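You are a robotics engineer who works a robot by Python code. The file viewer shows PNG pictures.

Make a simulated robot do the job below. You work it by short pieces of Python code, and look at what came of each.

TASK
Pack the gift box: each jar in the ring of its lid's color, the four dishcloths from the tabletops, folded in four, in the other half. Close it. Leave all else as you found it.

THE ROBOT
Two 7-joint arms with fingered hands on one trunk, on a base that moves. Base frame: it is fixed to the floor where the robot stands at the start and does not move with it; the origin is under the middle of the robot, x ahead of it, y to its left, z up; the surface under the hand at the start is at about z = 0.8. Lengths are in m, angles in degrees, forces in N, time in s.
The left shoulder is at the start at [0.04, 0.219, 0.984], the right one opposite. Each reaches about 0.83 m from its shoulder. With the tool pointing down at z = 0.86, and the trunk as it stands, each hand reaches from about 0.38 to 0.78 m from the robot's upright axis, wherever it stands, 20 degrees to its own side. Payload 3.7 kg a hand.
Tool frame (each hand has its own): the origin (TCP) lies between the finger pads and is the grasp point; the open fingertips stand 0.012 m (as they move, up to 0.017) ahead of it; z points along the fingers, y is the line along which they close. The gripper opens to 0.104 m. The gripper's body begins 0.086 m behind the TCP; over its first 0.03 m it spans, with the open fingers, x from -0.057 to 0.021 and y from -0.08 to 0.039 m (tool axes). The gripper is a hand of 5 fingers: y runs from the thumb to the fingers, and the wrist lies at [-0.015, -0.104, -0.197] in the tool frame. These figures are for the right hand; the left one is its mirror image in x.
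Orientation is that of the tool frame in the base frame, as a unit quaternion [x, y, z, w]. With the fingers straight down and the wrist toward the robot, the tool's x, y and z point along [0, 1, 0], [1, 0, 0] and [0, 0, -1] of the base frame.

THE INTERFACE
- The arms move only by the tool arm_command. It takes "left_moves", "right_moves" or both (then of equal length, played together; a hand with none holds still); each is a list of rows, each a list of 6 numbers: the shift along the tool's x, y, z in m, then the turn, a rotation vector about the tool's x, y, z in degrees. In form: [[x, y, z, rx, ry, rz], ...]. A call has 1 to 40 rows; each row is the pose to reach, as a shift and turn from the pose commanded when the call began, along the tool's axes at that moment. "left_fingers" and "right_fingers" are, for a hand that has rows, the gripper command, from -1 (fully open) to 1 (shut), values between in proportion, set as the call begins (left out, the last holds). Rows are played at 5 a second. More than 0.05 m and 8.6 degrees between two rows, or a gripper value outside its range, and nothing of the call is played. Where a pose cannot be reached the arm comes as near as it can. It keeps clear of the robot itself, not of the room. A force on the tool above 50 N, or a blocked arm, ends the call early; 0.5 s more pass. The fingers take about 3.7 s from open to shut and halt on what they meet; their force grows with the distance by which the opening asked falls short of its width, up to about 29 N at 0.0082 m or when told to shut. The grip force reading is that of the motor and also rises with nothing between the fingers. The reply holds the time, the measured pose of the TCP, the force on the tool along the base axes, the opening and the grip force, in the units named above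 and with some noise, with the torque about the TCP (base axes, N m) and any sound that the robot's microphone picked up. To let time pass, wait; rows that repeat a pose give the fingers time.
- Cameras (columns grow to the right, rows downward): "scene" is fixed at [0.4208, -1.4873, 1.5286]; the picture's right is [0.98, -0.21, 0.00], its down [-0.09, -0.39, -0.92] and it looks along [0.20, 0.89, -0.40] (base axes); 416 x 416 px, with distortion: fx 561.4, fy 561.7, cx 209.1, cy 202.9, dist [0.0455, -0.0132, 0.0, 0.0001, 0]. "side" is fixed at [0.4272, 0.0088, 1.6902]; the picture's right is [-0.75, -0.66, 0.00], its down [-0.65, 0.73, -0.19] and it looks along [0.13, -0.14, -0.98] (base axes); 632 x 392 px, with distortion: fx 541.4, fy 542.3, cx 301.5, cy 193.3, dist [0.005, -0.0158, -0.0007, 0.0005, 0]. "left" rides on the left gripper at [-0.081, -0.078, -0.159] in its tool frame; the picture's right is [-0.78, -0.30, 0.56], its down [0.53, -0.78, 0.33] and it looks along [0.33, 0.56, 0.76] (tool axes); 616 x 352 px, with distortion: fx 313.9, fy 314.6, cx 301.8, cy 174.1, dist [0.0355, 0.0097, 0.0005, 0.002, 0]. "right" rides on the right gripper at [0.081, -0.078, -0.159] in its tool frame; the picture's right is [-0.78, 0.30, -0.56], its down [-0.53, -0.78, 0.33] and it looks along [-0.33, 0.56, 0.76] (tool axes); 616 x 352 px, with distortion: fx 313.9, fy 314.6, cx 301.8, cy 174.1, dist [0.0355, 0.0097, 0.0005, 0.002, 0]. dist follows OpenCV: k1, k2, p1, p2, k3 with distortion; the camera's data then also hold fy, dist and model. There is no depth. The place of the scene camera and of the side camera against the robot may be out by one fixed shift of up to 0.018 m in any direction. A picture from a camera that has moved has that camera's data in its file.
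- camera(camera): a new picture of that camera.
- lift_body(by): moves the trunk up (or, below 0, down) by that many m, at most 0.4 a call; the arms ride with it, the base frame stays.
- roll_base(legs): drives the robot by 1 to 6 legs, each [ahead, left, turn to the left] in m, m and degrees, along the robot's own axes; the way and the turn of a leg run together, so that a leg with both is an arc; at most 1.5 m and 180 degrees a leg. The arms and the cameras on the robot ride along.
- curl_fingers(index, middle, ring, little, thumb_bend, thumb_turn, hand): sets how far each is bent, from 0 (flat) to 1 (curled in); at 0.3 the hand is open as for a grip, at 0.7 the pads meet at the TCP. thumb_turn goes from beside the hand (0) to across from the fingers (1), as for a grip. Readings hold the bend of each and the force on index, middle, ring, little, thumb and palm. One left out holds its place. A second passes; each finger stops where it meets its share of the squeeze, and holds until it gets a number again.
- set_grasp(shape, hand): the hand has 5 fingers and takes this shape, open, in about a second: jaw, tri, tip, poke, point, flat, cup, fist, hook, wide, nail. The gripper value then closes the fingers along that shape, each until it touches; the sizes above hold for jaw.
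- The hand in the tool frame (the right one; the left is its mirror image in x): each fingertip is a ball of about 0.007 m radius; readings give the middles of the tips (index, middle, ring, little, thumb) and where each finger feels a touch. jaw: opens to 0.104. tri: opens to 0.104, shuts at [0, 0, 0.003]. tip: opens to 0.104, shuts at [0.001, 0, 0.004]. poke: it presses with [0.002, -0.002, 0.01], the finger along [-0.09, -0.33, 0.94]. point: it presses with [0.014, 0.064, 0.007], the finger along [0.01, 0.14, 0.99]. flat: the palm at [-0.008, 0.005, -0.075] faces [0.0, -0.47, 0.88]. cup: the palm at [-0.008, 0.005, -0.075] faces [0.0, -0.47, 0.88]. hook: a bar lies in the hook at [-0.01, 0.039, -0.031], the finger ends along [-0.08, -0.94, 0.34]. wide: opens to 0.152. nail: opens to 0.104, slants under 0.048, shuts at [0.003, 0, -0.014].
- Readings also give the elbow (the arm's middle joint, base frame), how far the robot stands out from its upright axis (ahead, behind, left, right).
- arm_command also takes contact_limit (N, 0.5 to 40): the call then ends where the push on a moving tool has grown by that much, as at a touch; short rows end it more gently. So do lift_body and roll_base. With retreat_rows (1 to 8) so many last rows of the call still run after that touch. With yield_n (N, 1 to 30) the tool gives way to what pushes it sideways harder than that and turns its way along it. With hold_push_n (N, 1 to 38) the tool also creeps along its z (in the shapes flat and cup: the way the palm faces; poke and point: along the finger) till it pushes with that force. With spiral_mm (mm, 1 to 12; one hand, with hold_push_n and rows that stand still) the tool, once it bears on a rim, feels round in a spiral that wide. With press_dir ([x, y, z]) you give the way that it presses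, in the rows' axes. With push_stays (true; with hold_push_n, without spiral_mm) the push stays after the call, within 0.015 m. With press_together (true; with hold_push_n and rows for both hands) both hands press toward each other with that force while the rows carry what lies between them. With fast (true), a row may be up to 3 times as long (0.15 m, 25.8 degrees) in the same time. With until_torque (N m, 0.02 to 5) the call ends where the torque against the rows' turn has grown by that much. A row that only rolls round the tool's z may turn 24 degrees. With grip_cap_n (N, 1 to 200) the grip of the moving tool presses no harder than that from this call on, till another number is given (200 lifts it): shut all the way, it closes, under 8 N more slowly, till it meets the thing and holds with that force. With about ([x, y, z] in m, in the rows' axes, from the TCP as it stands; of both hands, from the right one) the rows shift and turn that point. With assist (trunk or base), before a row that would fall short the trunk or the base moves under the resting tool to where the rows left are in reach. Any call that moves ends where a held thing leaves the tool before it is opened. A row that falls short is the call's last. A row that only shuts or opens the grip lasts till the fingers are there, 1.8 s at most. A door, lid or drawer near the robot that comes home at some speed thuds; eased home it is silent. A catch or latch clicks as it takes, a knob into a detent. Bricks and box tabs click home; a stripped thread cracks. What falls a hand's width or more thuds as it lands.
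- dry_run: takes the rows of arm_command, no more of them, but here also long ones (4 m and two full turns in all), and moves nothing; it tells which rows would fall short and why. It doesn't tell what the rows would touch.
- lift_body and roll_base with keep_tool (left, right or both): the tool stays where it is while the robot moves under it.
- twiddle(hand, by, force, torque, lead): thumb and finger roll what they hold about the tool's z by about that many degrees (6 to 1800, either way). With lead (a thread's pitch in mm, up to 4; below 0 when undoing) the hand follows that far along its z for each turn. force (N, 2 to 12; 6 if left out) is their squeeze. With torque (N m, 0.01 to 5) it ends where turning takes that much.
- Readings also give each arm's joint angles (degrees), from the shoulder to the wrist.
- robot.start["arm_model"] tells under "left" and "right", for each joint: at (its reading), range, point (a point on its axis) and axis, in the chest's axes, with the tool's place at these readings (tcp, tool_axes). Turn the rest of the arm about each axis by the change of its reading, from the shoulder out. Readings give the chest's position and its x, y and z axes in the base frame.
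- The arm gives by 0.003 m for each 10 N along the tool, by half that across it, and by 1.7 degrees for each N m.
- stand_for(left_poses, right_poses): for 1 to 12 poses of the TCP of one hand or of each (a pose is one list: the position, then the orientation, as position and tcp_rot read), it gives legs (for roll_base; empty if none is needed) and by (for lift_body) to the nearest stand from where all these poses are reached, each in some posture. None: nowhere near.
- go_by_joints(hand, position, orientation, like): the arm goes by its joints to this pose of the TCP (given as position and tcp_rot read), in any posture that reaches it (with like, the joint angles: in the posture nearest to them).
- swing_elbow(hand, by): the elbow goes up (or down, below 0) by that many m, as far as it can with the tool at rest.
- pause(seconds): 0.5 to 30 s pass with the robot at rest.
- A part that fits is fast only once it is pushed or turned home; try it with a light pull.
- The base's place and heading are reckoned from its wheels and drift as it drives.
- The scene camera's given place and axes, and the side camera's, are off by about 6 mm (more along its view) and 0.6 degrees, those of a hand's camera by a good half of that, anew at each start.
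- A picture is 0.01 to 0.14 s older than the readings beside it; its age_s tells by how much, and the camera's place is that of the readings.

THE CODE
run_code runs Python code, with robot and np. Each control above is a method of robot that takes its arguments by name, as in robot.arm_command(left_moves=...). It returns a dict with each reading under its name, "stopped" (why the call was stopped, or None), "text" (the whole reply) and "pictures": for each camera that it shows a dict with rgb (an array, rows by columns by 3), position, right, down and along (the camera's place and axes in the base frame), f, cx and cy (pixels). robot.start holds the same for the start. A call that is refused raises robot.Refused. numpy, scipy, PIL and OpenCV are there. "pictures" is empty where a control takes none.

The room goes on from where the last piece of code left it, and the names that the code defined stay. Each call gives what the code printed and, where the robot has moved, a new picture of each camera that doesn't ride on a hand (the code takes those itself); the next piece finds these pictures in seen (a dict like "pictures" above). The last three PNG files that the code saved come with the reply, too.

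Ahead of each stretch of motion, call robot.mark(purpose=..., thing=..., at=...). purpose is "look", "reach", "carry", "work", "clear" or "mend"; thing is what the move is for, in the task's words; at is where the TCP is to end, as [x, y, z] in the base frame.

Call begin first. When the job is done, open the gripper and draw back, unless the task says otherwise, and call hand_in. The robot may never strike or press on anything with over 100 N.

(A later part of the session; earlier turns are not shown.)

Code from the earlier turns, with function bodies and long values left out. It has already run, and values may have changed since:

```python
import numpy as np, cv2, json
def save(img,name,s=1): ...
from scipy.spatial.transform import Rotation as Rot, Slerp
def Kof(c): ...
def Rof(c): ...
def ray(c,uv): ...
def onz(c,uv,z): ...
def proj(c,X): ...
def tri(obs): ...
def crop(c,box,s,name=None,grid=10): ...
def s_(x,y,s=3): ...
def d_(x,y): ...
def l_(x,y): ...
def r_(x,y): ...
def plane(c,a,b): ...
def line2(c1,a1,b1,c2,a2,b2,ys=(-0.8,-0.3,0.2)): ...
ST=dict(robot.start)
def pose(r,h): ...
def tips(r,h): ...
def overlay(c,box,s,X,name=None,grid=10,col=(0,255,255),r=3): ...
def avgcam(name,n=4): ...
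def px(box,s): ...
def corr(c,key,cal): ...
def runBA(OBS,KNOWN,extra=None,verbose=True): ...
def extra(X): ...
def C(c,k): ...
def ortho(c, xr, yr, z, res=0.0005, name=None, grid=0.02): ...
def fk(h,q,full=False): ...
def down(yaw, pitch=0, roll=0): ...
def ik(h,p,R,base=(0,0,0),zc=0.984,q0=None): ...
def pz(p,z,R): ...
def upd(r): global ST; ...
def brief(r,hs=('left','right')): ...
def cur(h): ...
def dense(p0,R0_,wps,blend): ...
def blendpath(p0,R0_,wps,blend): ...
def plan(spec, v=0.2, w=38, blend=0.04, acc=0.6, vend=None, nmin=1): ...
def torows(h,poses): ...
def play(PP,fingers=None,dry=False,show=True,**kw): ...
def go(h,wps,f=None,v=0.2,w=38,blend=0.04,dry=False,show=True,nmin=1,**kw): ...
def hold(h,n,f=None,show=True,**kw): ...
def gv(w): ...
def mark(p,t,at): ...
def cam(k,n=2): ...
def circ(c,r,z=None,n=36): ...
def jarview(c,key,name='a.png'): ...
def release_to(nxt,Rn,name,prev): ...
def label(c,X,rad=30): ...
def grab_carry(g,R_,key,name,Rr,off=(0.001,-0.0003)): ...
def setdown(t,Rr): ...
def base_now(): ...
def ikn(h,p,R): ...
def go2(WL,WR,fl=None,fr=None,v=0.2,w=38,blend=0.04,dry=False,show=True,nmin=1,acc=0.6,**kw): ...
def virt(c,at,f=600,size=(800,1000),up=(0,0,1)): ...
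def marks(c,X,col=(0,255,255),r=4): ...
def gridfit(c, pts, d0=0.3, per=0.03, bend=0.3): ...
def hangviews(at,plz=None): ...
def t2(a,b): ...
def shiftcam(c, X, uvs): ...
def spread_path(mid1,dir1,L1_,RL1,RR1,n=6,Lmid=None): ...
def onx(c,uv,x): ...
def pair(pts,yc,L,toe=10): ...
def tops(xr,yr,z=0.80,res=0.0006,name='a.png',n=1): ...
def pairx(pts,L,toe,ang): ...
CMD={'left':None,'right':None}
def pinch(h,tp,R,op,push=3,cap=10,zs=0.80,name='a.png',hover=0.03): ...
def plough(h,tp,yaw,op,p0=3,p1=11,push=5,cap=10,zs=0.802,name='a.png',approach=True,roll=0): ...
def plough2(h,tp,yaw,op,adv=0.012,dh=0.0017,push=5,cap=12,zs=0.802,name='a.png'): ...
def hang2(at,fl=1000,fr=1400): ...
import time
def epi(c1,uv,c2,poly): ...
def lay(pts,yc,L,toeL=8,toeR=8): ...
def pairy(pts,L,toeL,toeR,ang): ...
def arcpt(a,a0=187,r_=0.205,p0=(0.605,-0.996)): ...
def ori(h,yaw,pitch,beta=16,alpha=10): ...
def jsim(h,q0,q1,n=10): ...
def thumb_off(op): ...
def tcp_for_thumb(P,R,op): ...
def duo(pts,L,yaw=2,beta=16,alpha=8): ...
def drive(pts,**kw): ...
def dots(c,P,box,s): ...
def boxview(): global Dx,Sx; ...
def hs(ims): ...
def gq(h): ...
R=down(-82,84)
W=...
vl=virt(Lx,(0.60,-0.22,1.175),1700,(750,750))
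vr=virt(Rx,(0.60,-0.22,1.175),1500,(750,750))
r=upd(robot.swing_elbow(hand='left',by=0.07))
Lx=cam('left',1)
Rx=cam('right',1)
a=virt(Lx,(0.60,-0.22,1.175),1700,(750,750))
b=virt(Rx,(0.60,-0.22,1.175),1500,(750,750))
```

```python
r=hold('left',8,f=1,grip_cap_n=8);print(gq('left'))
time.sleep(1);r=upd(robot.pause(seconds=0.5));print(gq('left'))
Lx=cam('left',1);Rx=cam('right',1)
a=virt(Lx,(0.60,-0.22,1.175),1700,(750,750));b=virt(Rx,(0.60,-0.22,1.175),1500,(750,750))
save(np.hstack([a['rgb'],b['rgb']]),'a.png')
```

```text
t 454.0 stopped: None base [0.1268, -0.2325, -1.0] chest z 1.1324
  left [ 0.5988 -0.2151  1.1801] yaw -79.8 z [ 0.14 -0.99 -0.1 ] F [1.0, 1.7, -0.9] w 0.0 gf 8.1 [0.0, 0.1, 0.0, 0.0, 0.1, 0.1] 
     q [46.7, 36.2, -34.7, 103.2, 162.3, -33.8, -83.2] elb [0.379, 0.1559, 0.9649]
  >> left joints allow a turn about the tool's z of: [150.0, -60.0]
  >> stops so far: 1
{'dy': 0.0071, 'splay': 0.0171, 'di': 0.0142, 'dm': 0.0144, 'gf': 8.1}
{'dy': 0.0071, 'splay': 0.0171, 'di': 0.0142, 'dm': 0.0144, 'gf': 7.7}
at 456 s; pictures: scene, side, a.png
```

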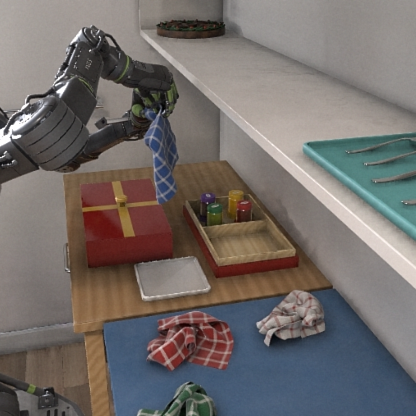

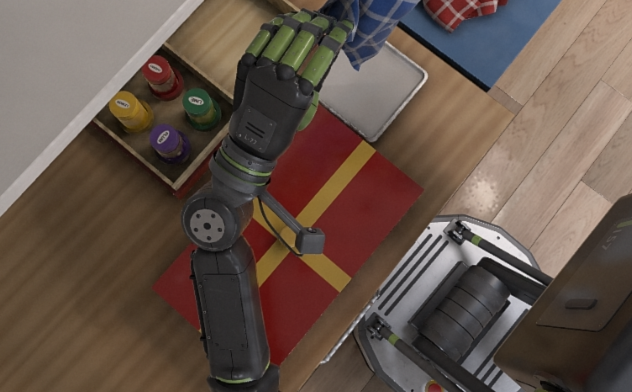

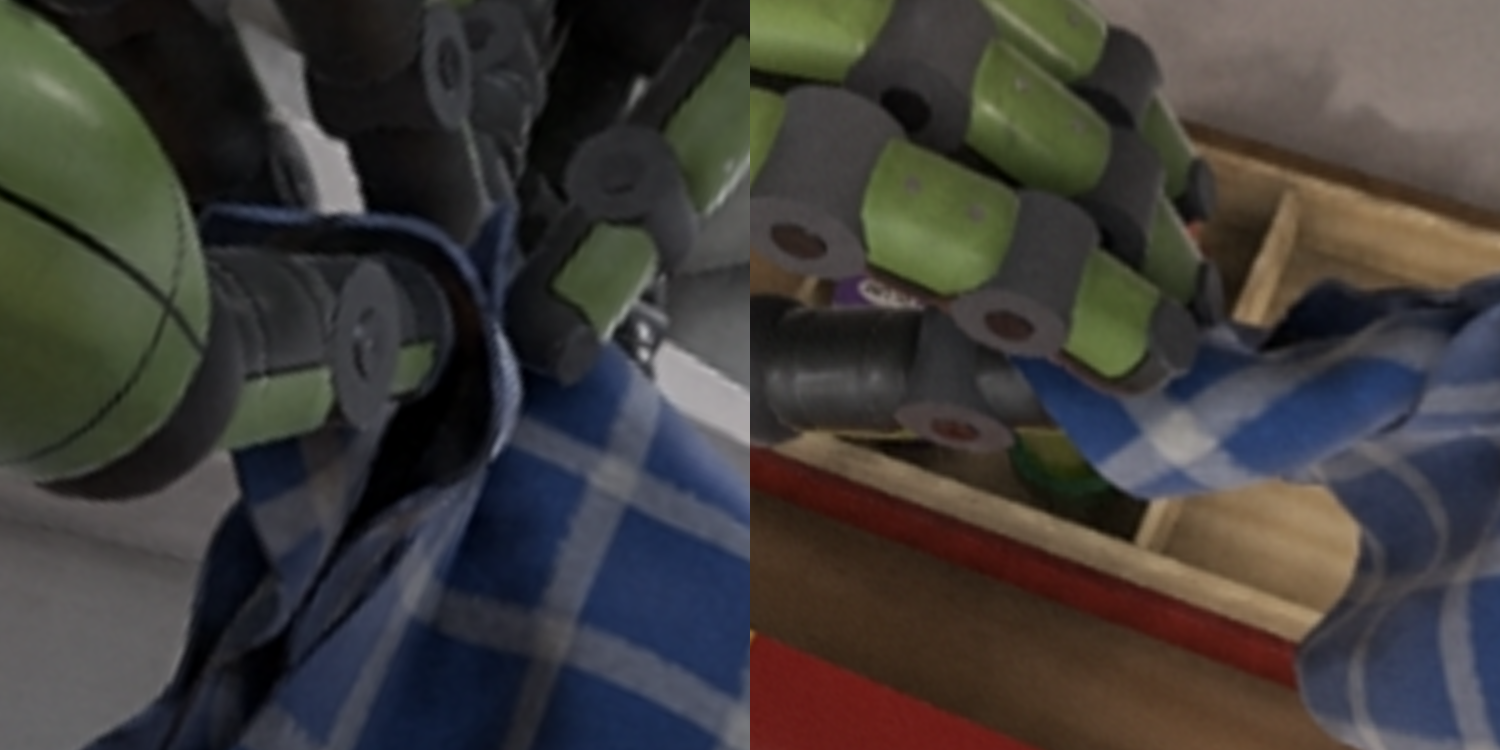

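```python
print(ST['left_fingertips'],ST['left_bend']);print(ST['right_fingertips'],ST['right_bend'])
print([k for k in ST if 'touch' in k or 'feel' in k]);print(ST['text'][:1500])
Lx=cam('left',3);Rx=cam('right',3)
save(np.hstack([crop(Lx,(240,130,400,290),4.6,None,0) if False else cv2.resize(Lx['rgb'][130:300,240:410],None,fx=4.4,fy=4.4,interpolation=cv2.INTER_CUBIC),cv2.resize(Rx['rgb'][130:300,200:370],None,fx=4.4,fy=4.4,interpolation=cv2.INTER_CUBIC)]),'a.png')
```

```text
[[-0.0055, 0.0143, 0.0028], [0.0116, 0.0008, 0.0041], [0.0274, 0.0038, 0.0002], [0.0429, 0.0059, -0.0121], [-0.0025, 0.0005, 0.0012]] [0.64, 0.71, 0.71, 0.71, 0.7, 1.0]
[[0.0072, 0.0049, 0.0057], [-0.011, 0.005, 0.0049], [-0.0274, 0.0, 0.0005], [-0.0421, 0.0024, -0.0116], [0.0004, -0.0087, 0.0048]] [0.67, 0.7, 0.71, 0.72, 0.7, 1.0]
[]
time_s: 455.6
left_position: [0.5988, -0.2151, 1.1801]
left_tcp_rot: [0.741, 0.053, 0.045, 0.668]
left_wrist_force: [0.9, 1.8, -0.7]
left_mean force: [1.03, 1.75, -0.81]
left_moment: [0.01, -0.03, -0.15]
left_gripper_width: 0.0
left_finger_force: 7.7
left_shape: jaw
left_bend: [0.64, 0.71, 0.71, 0.71, 0.7, 1.0]
left_finger forces: [0.1, 0.0, 0.0, 0.1, 0.0, 0.0]
left_fingertips: [[-0.0055, 0.0143, 0.0028], [0.0116, 0.0008, 0.0041], [0.0274, 0.0038, 0.0002], [0.0429, 0.0059, -0.0121], [-0.0025, 0.0005, 0.0012]]
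left_joint angles: [46.7, 36.2, -34.7, 103.2, 162.3, -33.8, -83.2]
left_elbow: [0.379, 0.1559, 0.9649]
right_position: [0.6152, -0.2808, 1.2043]
right_tcp_rot: [0.67, 0.706, 0.228, -0.036]
right_wrist_force: [0.2, 0.0, -0.4]
right_mean force: [0.16, -0.07, -0.47]
right_moment: [0.03, -0.01, 0.01]
right_gripper_width: 0.0
right_finger_force: 7.5
right_shape: jaw
right_bend: [0.67, 0.7, 0.71, 0.72, 0.7, 1.0]
right_finger forces: [0.0, 0.1, 0.0, 0.0, 0.0, 0.1]
right_fingertips: [[0.0072, 0.0049, 0.0057], [-0.011, 0.005, 0.0049], [-0.0274, 0.0, 0.0005], [-0.0421, 0.0024, -0.0116], [0.0004, -0.0087, 0.0048]]
right_joint angles: [120.8, 37.9, -83.7, 111.2, 74.9, -71.7, 84.4]
right_elbow: [0.3871, -0.64, 1.269]
trunk travel left (down, up): [-0.371, 0.101]
robot x, y, heading: [0.1268, -0.2325, -1.0]
stands out: [0.52, 0.36, 0.48, 0.46]
chest position: [0.132, -0.2363, 1.1324]
chest axes: [[0.9998, -0.0181, -0.002], [0.0181, 0.9998, -0.0002], [0.002, 0.0002, 1.0]]
stops so far:
at 460 s; pictures: a.png
```

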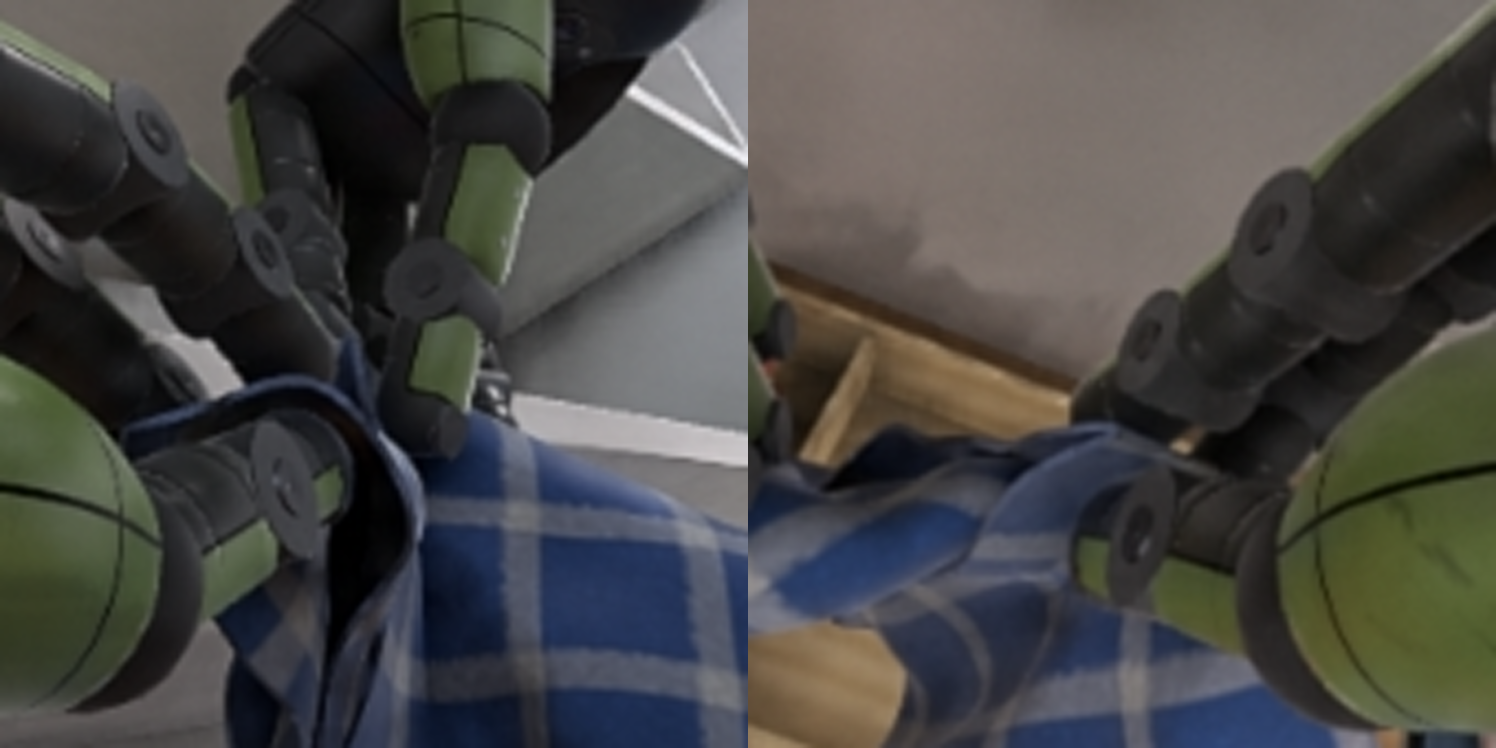

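```python
B=(0.13,-0.80,-50)
for y,z,pt in [(-1.25,1.08,35),(-1.04,0.90,10),(-1.21,0.826,-4)]:
    print(ik('left',np.array([0.655,y,z]),down(-84,pt),B,1.133,[80,35,-70,100,57,-70,45]),ik('right',np.array([0.432,y,z]),down(-80,pt),B,1.133,[90,35,-80,100,57,-70,70]))
mark('mend','blue dishcloth',(0.45,-1.17,1.19))
r=drive([(0.065,-0.50,-6),B])
print(gq('left'),gq('right'))
```

```text
(array([ 78.,  37., -62.,  81.,  69., -38.,   8.]), 0.0, array([ 0.63, -0.77,  1.09])) (array([ 111.,   11., -103.,  104.,   44., -112.,  113.]), 0.0, array([ 0.15, -1.22,  1.24]))
(array([ 66.,  66., -71., 106.,  76., -43.,   6.]), 0.0, array([ 0.63, -0.61,  1.08])) (array([  95.,  -12., -104.,  102.,   64., -112.,  142.]), 0.0, array([ 0.25, -1.15,  1.16]))
(array([ 70.,  24., -69.,  56.,  71., -57.,  -5.]), 0.0, array([ 0.59, -0.83,  1.04])) (array([ 77.,  15., -92.,  92.,  45., -95., 108.]), 0.0, array([ 0.13, -1.24,  1.06]))
t 464.4 stopped: None base [0.1283, -0.8017, -49.1] chest z 1.1324
  left [ 0.4574 -1.1366  1.1806] yaw -128.6 z [-0.64 -0.76 -0.1 ] F [2.3, 0.3, -0.6] w 0.0 gf 7.8 [0.1, 0.0, 0.0, 0.0, 0.1, 0.1] 
     q [46.8, 36.3, -34.7, 103.3, 162.3, -33.7, -83.1] elb [0.5889, -0.7259, 0.9649]
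  right [ 0.4194 -1.1926  1.2044] yaw -48.4 z [ 0.44  0.05 -0.89] F [-0.1, -0.1, -0.6] w 0.0 gf 7.8 [0.0, 0.1, 0.0, 0.0, 0.0, 0.1] 
     q [120.8, 37.9, -83.7, 111.3, 74.9, -71.7, 84.4] elb [-0.0011, -1.261, 1.2689]
  >> stops so far: 1
{'dy': 0.0079, 'splay': 0.0176, 'di': 0.016, 'dm': 0.0144, 'gf': 7.8} {'dy': 0.0142, 'splay': 0.0182, 'di': 0.0164, 'dm': 0.0175, 'gf': 7.8}
at 464 s; pictures: scene, side
```

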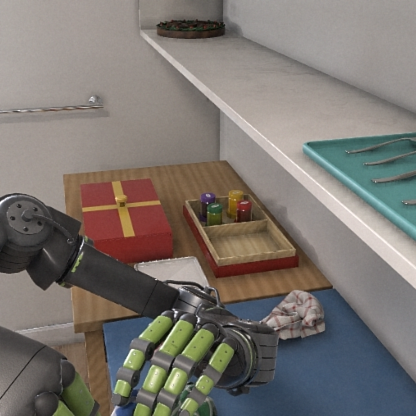

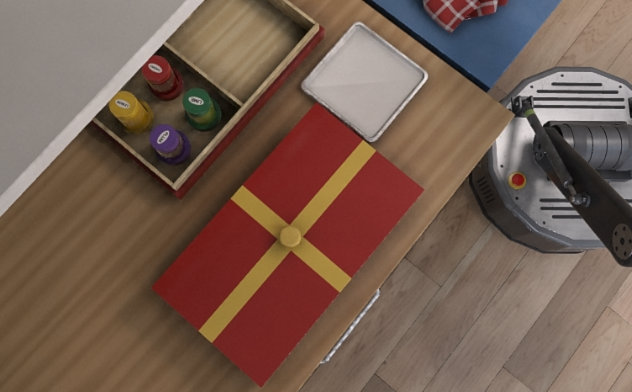

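```python
pl,Rl=cur('left');pr,Rr=cur('right');d=np.array([0.085,-0.0,0.01])
r=go2([(pl+d,Rl)],[(pr+d,Rr)],v=0.14,dry=True)
if 'fall short' not in r['text']:
    r=go2([(pl+d,Rl)],[(pr+d,Rr)],v=0.14,show=False)
    hold('right',4,f=gv(0.034),show=False)
    pl,Rl=cur('left');pr,Rr=cur('right')
    RLf=down(-56,5);RRf=down(-45,0,72)
    sl=Slerp([0,1],Rot.concatenate([Rl,RLf]));sr=Slerp([0,1],Rot.concatenate([Rr,RRf]))
    WL=[((0.55,-1.13,1.195),sl(0.2)),((0.56,-1.125,1.205),sl(0.6)),((0.565,-1.12,1.215),RLf)]
    WR=[((0.455,-1.24,1.215),sr(0.15)),((0.43,-1.25,1.11),sr(0.6)),((0.455,-1.225,0.995),RRf)]
    r=go2(WL,WR,v=0.16,dry=True)
```

```text
5 every row is in reach
left fingertips at the last pose, as now bent (base frame): [[0.535, -1.136, 1.206], [0.549, -1.147, 1.191], [0.563, -1.154, 1.194], [0.583, -1.155, 1.198], [0.541, -1.136, 1.19]]
right fingertips at the last pose, as now bent (base frame): [[0.515, -1.191, 1.214], [0.503, -1.203, 1.208], [0.488, -1.211, 1.204], [0.474, -1.224, 1.211], [0.5, -1.186, 1.208]]
16 every row is in reach
left fingertips at the last pose, as now bent (base frame): [[0.57, -1.136, 1.213], [0.576, -1.114, 1.211], [0.59, -1.108, 1.215], [0.604, -1.1, 1.227], [0.564, -1.122, 1.214]]
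right fingertips at the last pose, as now bent (base frame): [[0.477, -1.237, 1.0], [0.473, -1.241, 0.983], [0.467, -1.247, 0.969], [0.457, -1.261, 0.958], [0.44, -1.205, 0.994]]
at 471 s; pictures: scene, side
```

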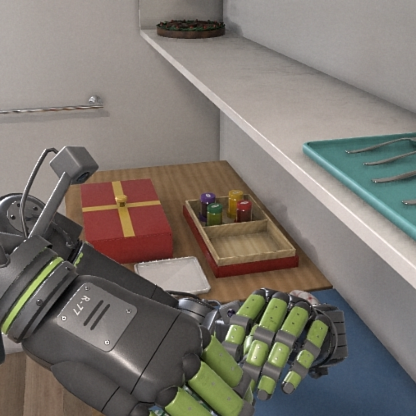

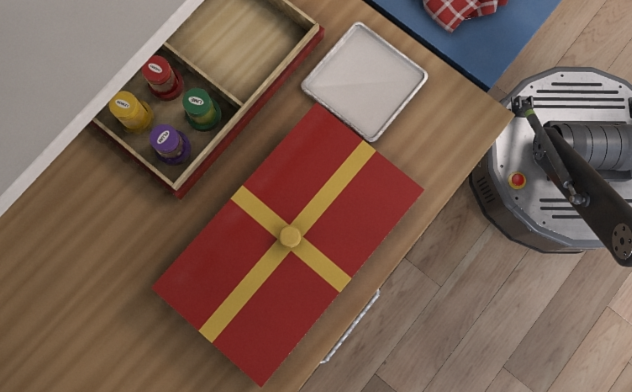

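```python
r=go2(WL,WR,v=0.16)
if r['stopped']:
    k=1; r=go2(WL[k:],WR[k:],v=0.16)
time.sleep(3);print(gq('left'))
vl,vr=hang2((0.565,-1.12,1.03),1400,1000)
```

```text
t 478.8 stopped: None base [0.1283, -0.8017, -49.1] chest z 1.1325
  left [ 0.5656 -1.1197  1.2147] yaw -55.9 z [ 0.05 -0.07 -1.  ] F [-1.3, -1.8, -1.6] w 0.0 gf 7.9 [0.1, 0.0, 0.0, 0.0, 0.0, 0.0] 
     q [122.5, 34.3, -84.0, 90.1, 84.7, -87.3, 50.4] elb [0.5942, -0.7569, 1.2812]
  right [ 0.4558 -1.2243  0.9956] yaw -45.2 z [ 0.67  0.67 -0.31] F [-0.1, -0.2, -0.6] w 0.0337 gf 0.1 [0.0, 0.0, 0.0, 0.0, 0.0, 0.0] 
     q [72.5, 49.8, -83.3, 102.9, 93.1, -10.7, 62.9] elb [-0.0481, -1.2829, 1.069]
  >> left joints allow a turn about the tool's z of: [110.0, -100.0]
  >> right joints allow a turn about the tool's z of: [0.0, 0.0]
  >> stops so far: 1
{'dy': 0.0073, 'splay': 0.0176, 'di': 0.0158, 'dm': 0.0135, 'gf': 7.9}
at 481 s; pictures: scene, side, a.png
```

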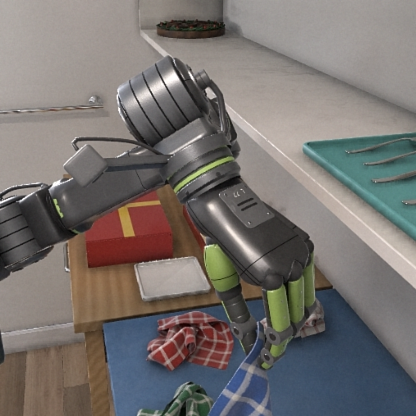

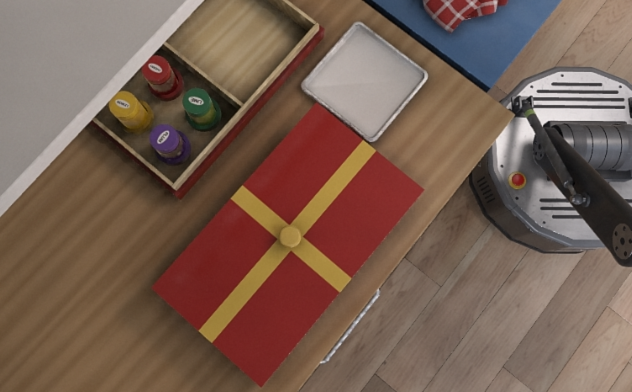

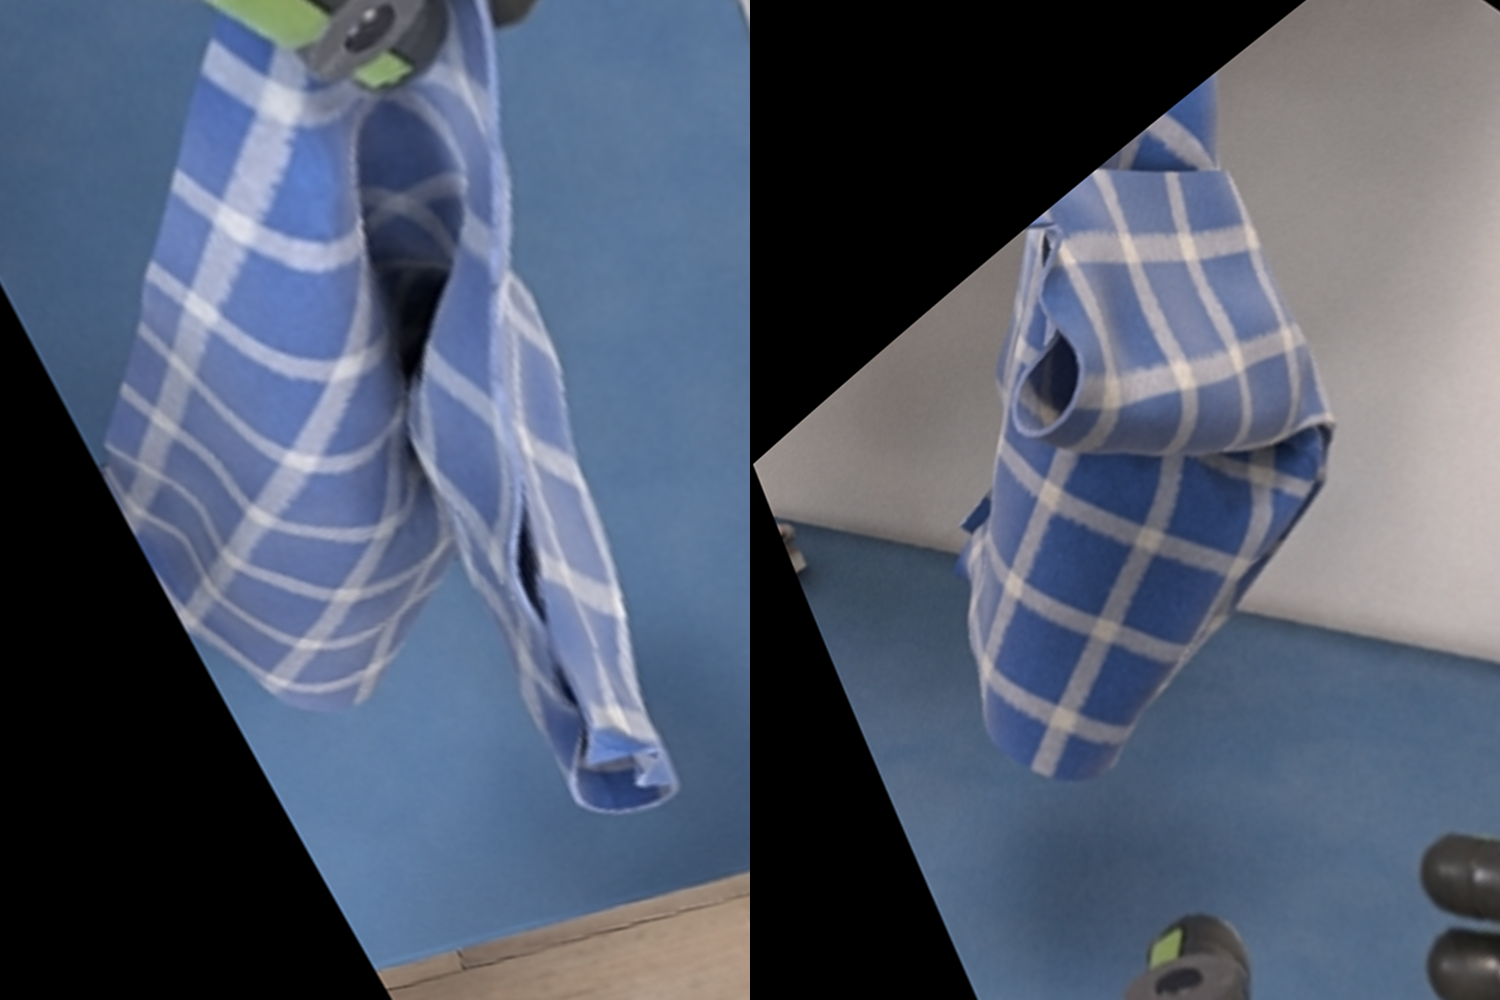

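```python
K,e=tri([(vl,(640,765)),(vr,(290,230))]);print(K,e)
print(tri([(vl,(625,810)),(vr,(290,432))]))
Lx=cam('left',4);Rx=cam('right',4)
a=virt(Lx,K,3500,(750,800));b=virt(Rx,K,2500,(750,800))
save(np.hstack([a['rgb'],b['rgb']]),'a.png')
save(np.vstack([cv2.resize(Lx['rgb'],None,fx=2.2,fy=2.2,interpolation=cv2.INTER_CUBIC),cv2.resize(Rx['rgb'],None,fx=2.2,fy=2.2,interpolation=cv2.INTER_CUBIC)]),'b.png')
```

```text
[ 0.4766 -1.1494  1.1124] [0.001, 0.001]
(array([ 0.4727, -1.1517,  1.0744]), [0.0003, 0.0003])
at 481 s; pictures: a.png, b.png
```

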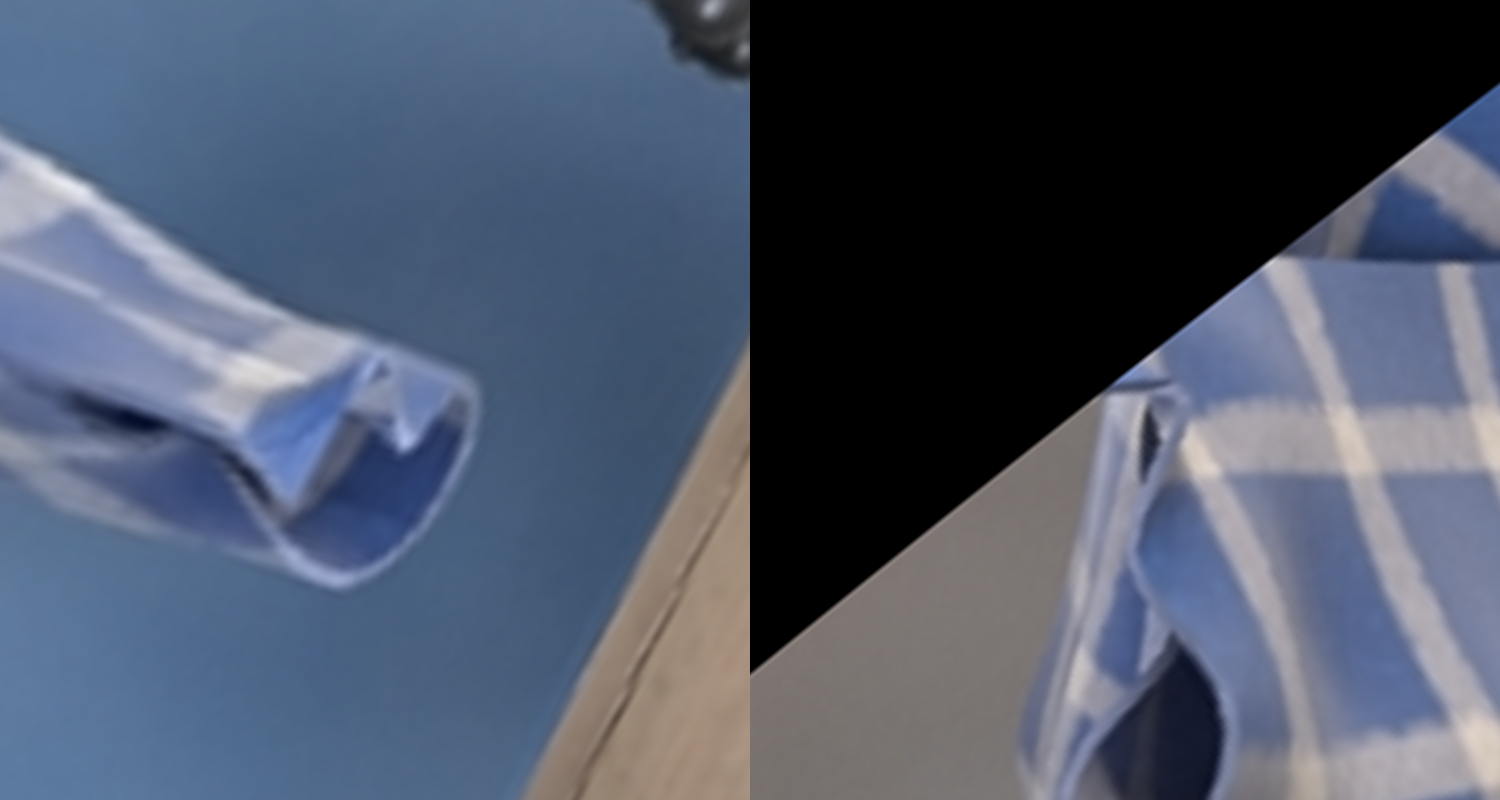

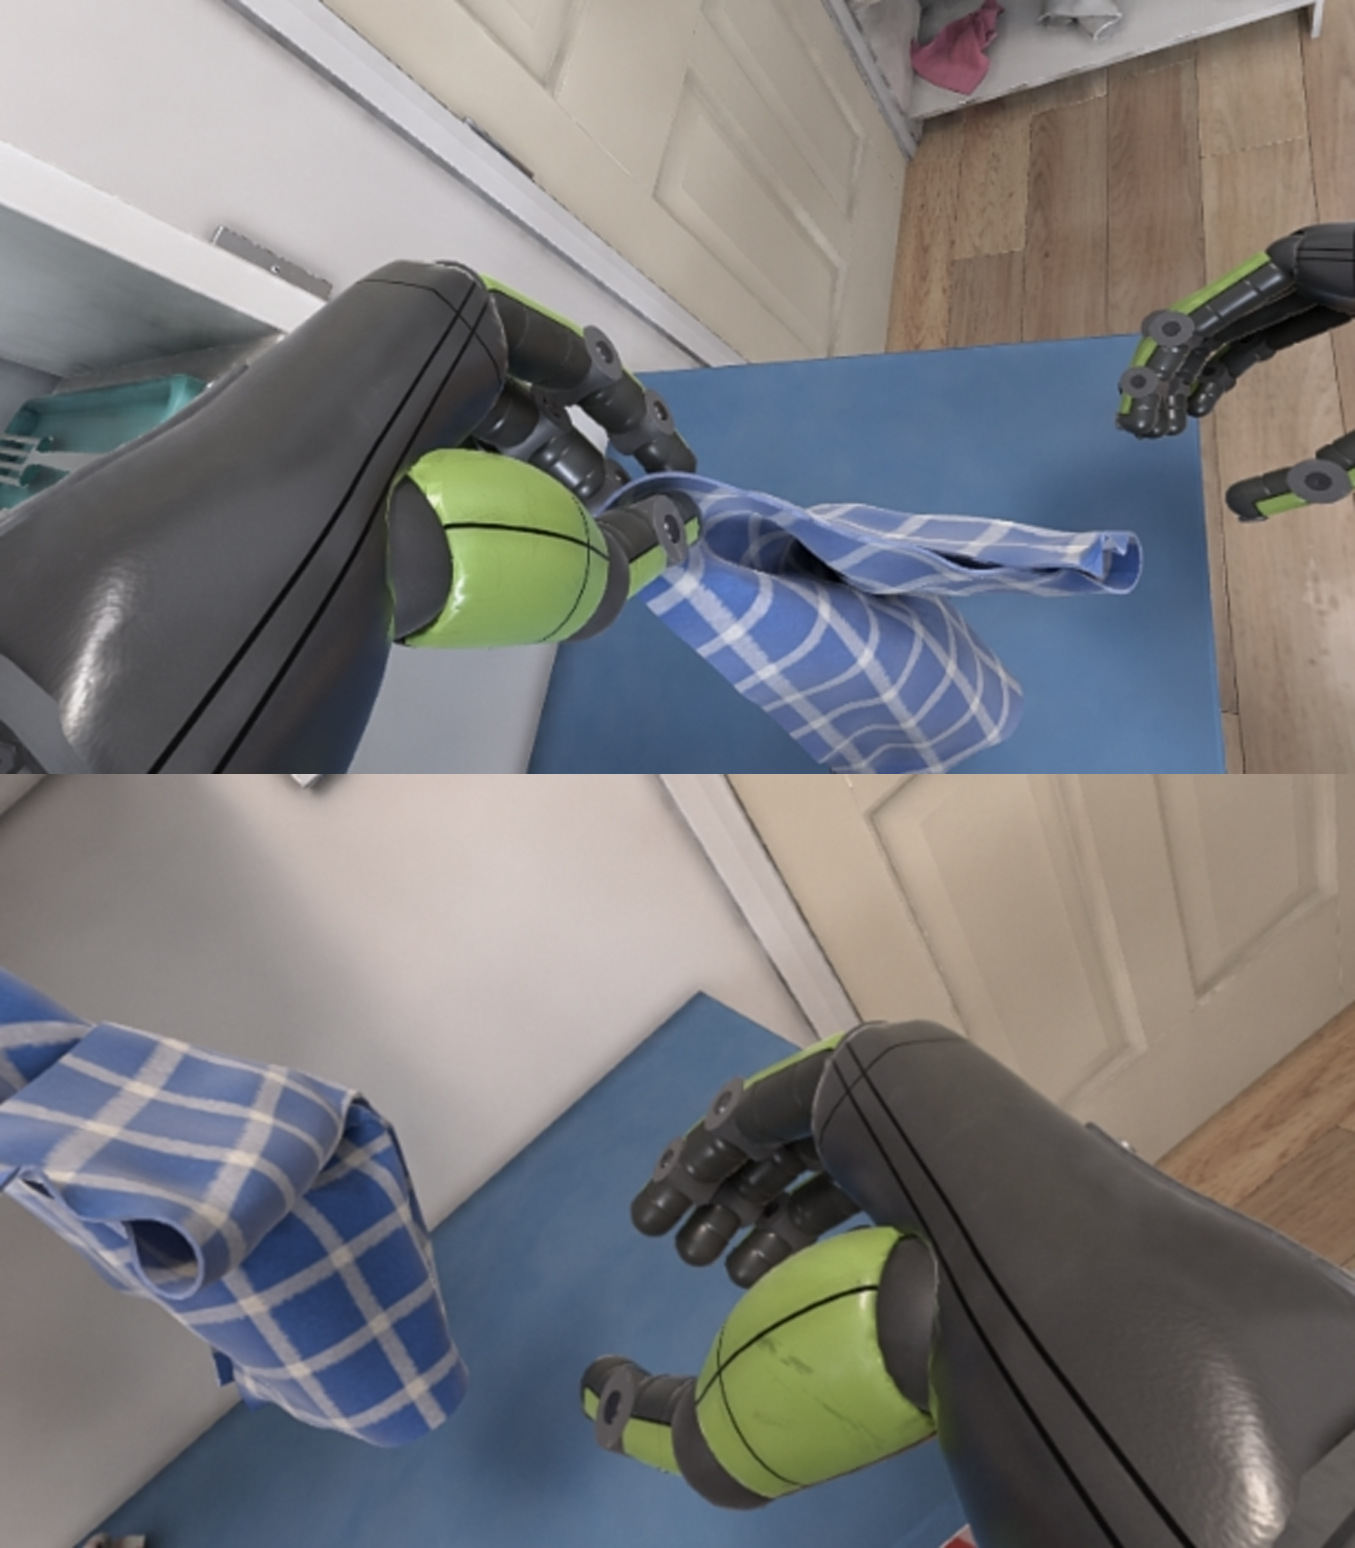

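```python
TR=tips(ST,'right');a=virt(Lx,(0.46,-1.20,1.02),1200,(750,800));print(proj(a,TR[[0,4]]),a['position'],vr['position'])
save(a['rgb'],'a.png')
for nm,uv in [('p1',(378,250)),('p2',(437,246)),('p3',(498,240)),('top',(425,170)),('top2',(478,172))]:
    print(nm,epi(vr,uv,vl,[(600,720),(560,580),(535,450),(512,300)]))
for nm,uv,poly in [('loopR',(330,385),[(640,745),(665,760),(678,790),(660,803)]),('loopL',(266,400),[(585,740),(572,785),(585,808)]),('loopR2',(298,300),[(640,745),(655,752),(640,780),(665,760)]),('edge',(280,260),[(545,640),(580,740),(575,770)])]:
    print(nm,epi(vr,uv,vl,poly))
```

```text
[[338.4992 302.9597]
 [438.9795 419.3286]] [ 0.4463 -1.0933  1.3639] [ 0.3134 -1.2592  1.121 ]
p1 (array([ 0.5204, -1.1455,  1.1065]), 0.0, array([554., 549.]))
p2 (array([ 0.5468, -1.1479,  1.1061]), 0.0, array([531., 425.]))
p3 (array([ 0.5751, -1.1519,  1.1061]), 0.0007, array([512., 300.]))
top (array([ 0.5454, -1.1448,  1.1242]), 0.0001, array([527., 397.]))
top2 (array([ 0.5667, -1.1485,  1.1234]), 0.0013, array([512., 300.]))
loopR (array([ 0.4741, -1.1605,  1.0844]), 0.0, array([676., 785.]))
loopL (array([ 0.4795, -1.1417,  1.0786]), 0.0, array([572., 783.]))
loopR2 (array([ 0.4765, -1.1521,  1.0997]), 0.0, array([645., 770.]))
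edge (array([ 0.4883, -1.1402,  1.106 ]), 0.0, array([572., 716.]))
at 481 s; pictures: a.png
```

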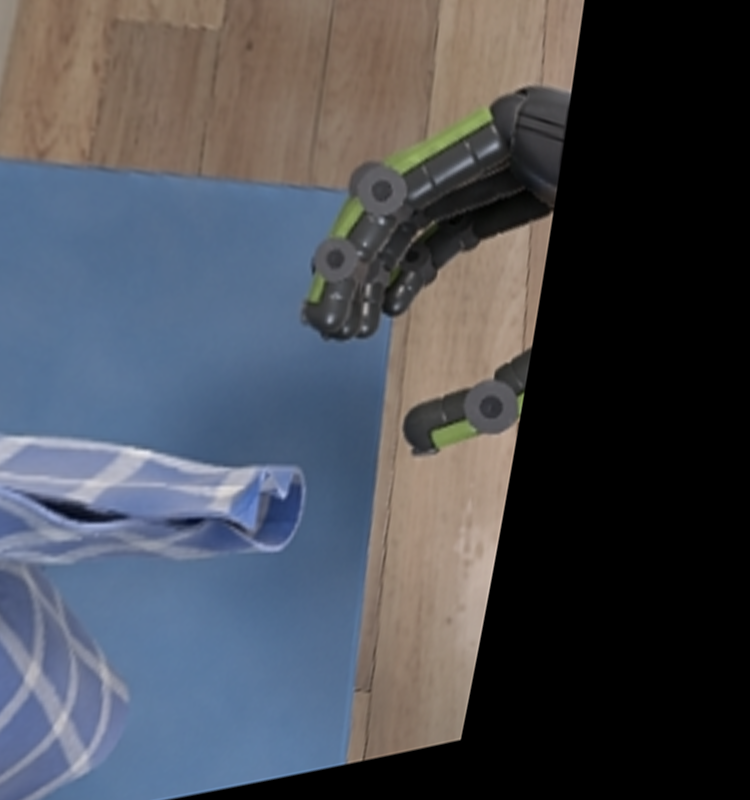

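```python
a2=shiftcam(a,TR[[0,4]],[(328,314),(426,428)]);vl2=dict(vl);vl2['position']=a2['position']
pR_,_=tri([(vl2,(676,785)),(vr,(330,385))]);pL_,_=tri([(vl2,(572,783)),(vr,(266,400))]);pB,_=tri([(vl2,(625,810)),(vr,(290,432))]);print(pR_,pL_,pB)
R=down(-68,0,82);op=0.022
th=np.array([(pR_[0]+pL_[0])/2+0.012,(pR_[1]+pL_[1])/2,pB[2]+0.0115])
pg=tcp_for_thumb(th,R,op);pre=pg-np.array([0.045,0.004,0]);print(th,pg,ikn('right',pre,R),ikn('right',pg,R))
W=[((0.425,-1.20,1.06),down(-60,0,78)),(pre,R)]
r=go('right',W,dry=True,v=0.12)
if 'fall short' not in r['text']:
    mark('mend','blue dishcloth',pg)
    r=go('right',W,v=0.12,f=gv(op))
    time.sleep(1)
    vl,vr=hang2((0.47,-1.152,1.09),2000,1500)
```

```text
shift [-0.0035 -0.0022  0.0048]
[ 0.4706 -1.1632  1.0854] [ 0.4764 -1.1442  1.0795] [ 0.4693 -1.1543  1.0755]
[ 0.4855 -1.1537  1.087 ] [ 0.4902 -1.1721  1.0873] (array([ 40.,  32., -39., 130.,  19., -54., 120.]), 0.0, array([-0.01, -1.22,  0.93])) (array([ 44.,  25., -43., 122.,  15., -54., 120.]), 0.0, array([ 0.04, -1.22,  0.93]))
6 every row is in reach
right fingertips at the last pose, as now bent (base frame): [[0.459, -1.196, 1.093], [0.457, -1.197, 1.076], [0.451, -1.199, 1.061], [0.439, -1.207, 1.047], [0.439, -1.151, 1.087]]
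t 482.9 stopped: None base [0.1283, -0.8017, -49.1] chest z 1.1325
  right [ 0.4453 -1.1751  1.0876] yaw -67.9 z [ 0.92  0.37 -0.14] F [-0.4, -0.1, -0.2] w 0.0205 gf 0.1 [0.1, 0.0, 0.1, 0.0, 0.0, 0.0] 
     q [46.8, 38.0, -47.6, 130.2, 16.1, -52.4, 130.6] elb [-0.0211, -1.244, 0.965]
  >> right joints allow a turn about the tool's z of: [100.0, -360.0]
  >> stops so far: 1
at 483 s; pictures: scene, side, a.png
```

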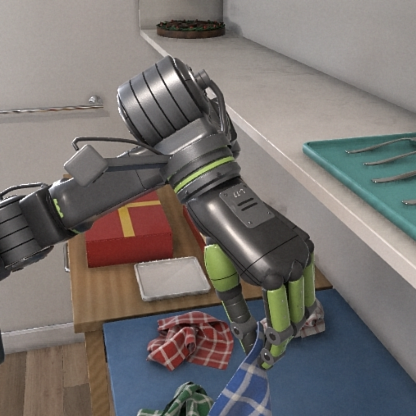

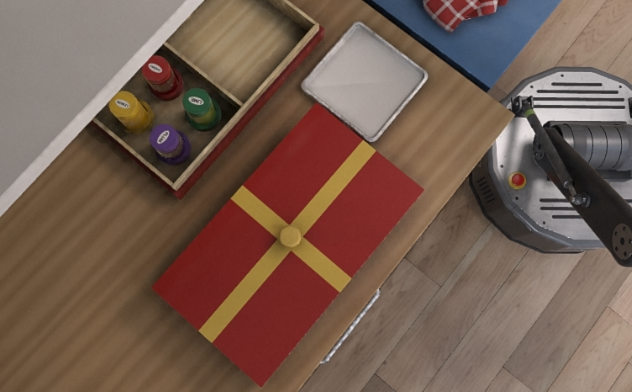

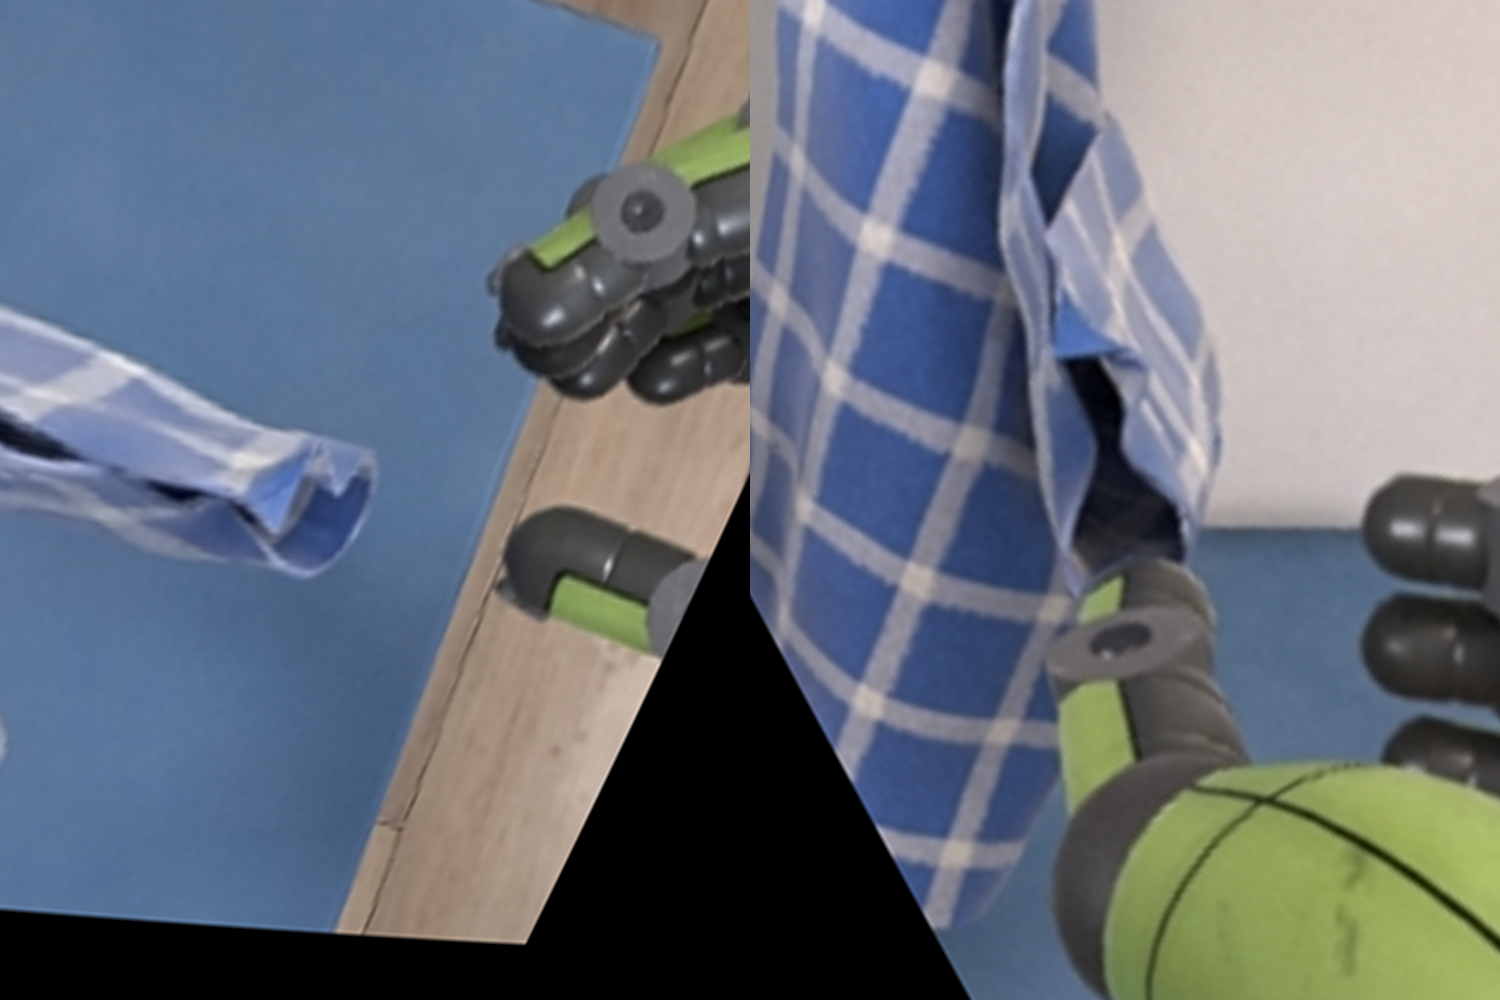

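```python
pg=tcp_for_thumb((0.485,-1.1535,1.088),R,op)
go('right',[(pg,R)],v=0.05,show=False)
p2=np.array([0.486,-1.165,1.089])
r=go('right',[(p2,R)],f=1,nmin=5,grip_cap_n=7,show=False);print(gq('right'))
vl,vr=hang2((0.48,-1.16,1.09),1800,1400);im1=np.hstack([vl['rgb'],vr['rgb']]);save(im1,'b.png')
r=go('right',[((0.478,-1.195,1.07),down(-62,0,80)),((0.492,-1.19,1.028),down(-55,0,76))],v=0.08,blend=0.02)
time.sleep(1)
vl,vr=hang2((0.54,-1.15,1.05),1300,900)
```

```text
{'dy': 0.0118, 'splay': 0.018, 'di': 0.015, 'dm': 0.0148, 'gf': 6.9}
t 488.2 stopped: None base [0.1283, -0.8017, -49.1] chest z 1.1317
  right [ 0.4928 -1.1903  1.0313] yaw -55.1 z [ 0.8   0.56 -0.23] F [1.9, 0.9, 3.9] w 0.0 gf 6.6 [0.0, 0.0, 0.0, 0.1, 0.0, 0.1] 
     q [55.8, 39.2, -60.0, 111.5, 35.3, -30.3, 113.5] elb [-0.01, -1.2611, 0.9961]
  >> right joints allow a turn about the tool's z of: [160.0, -360.0]
  >> stops so far: 1
at 489 s; pictures: scene, side, b.png, a.png
```

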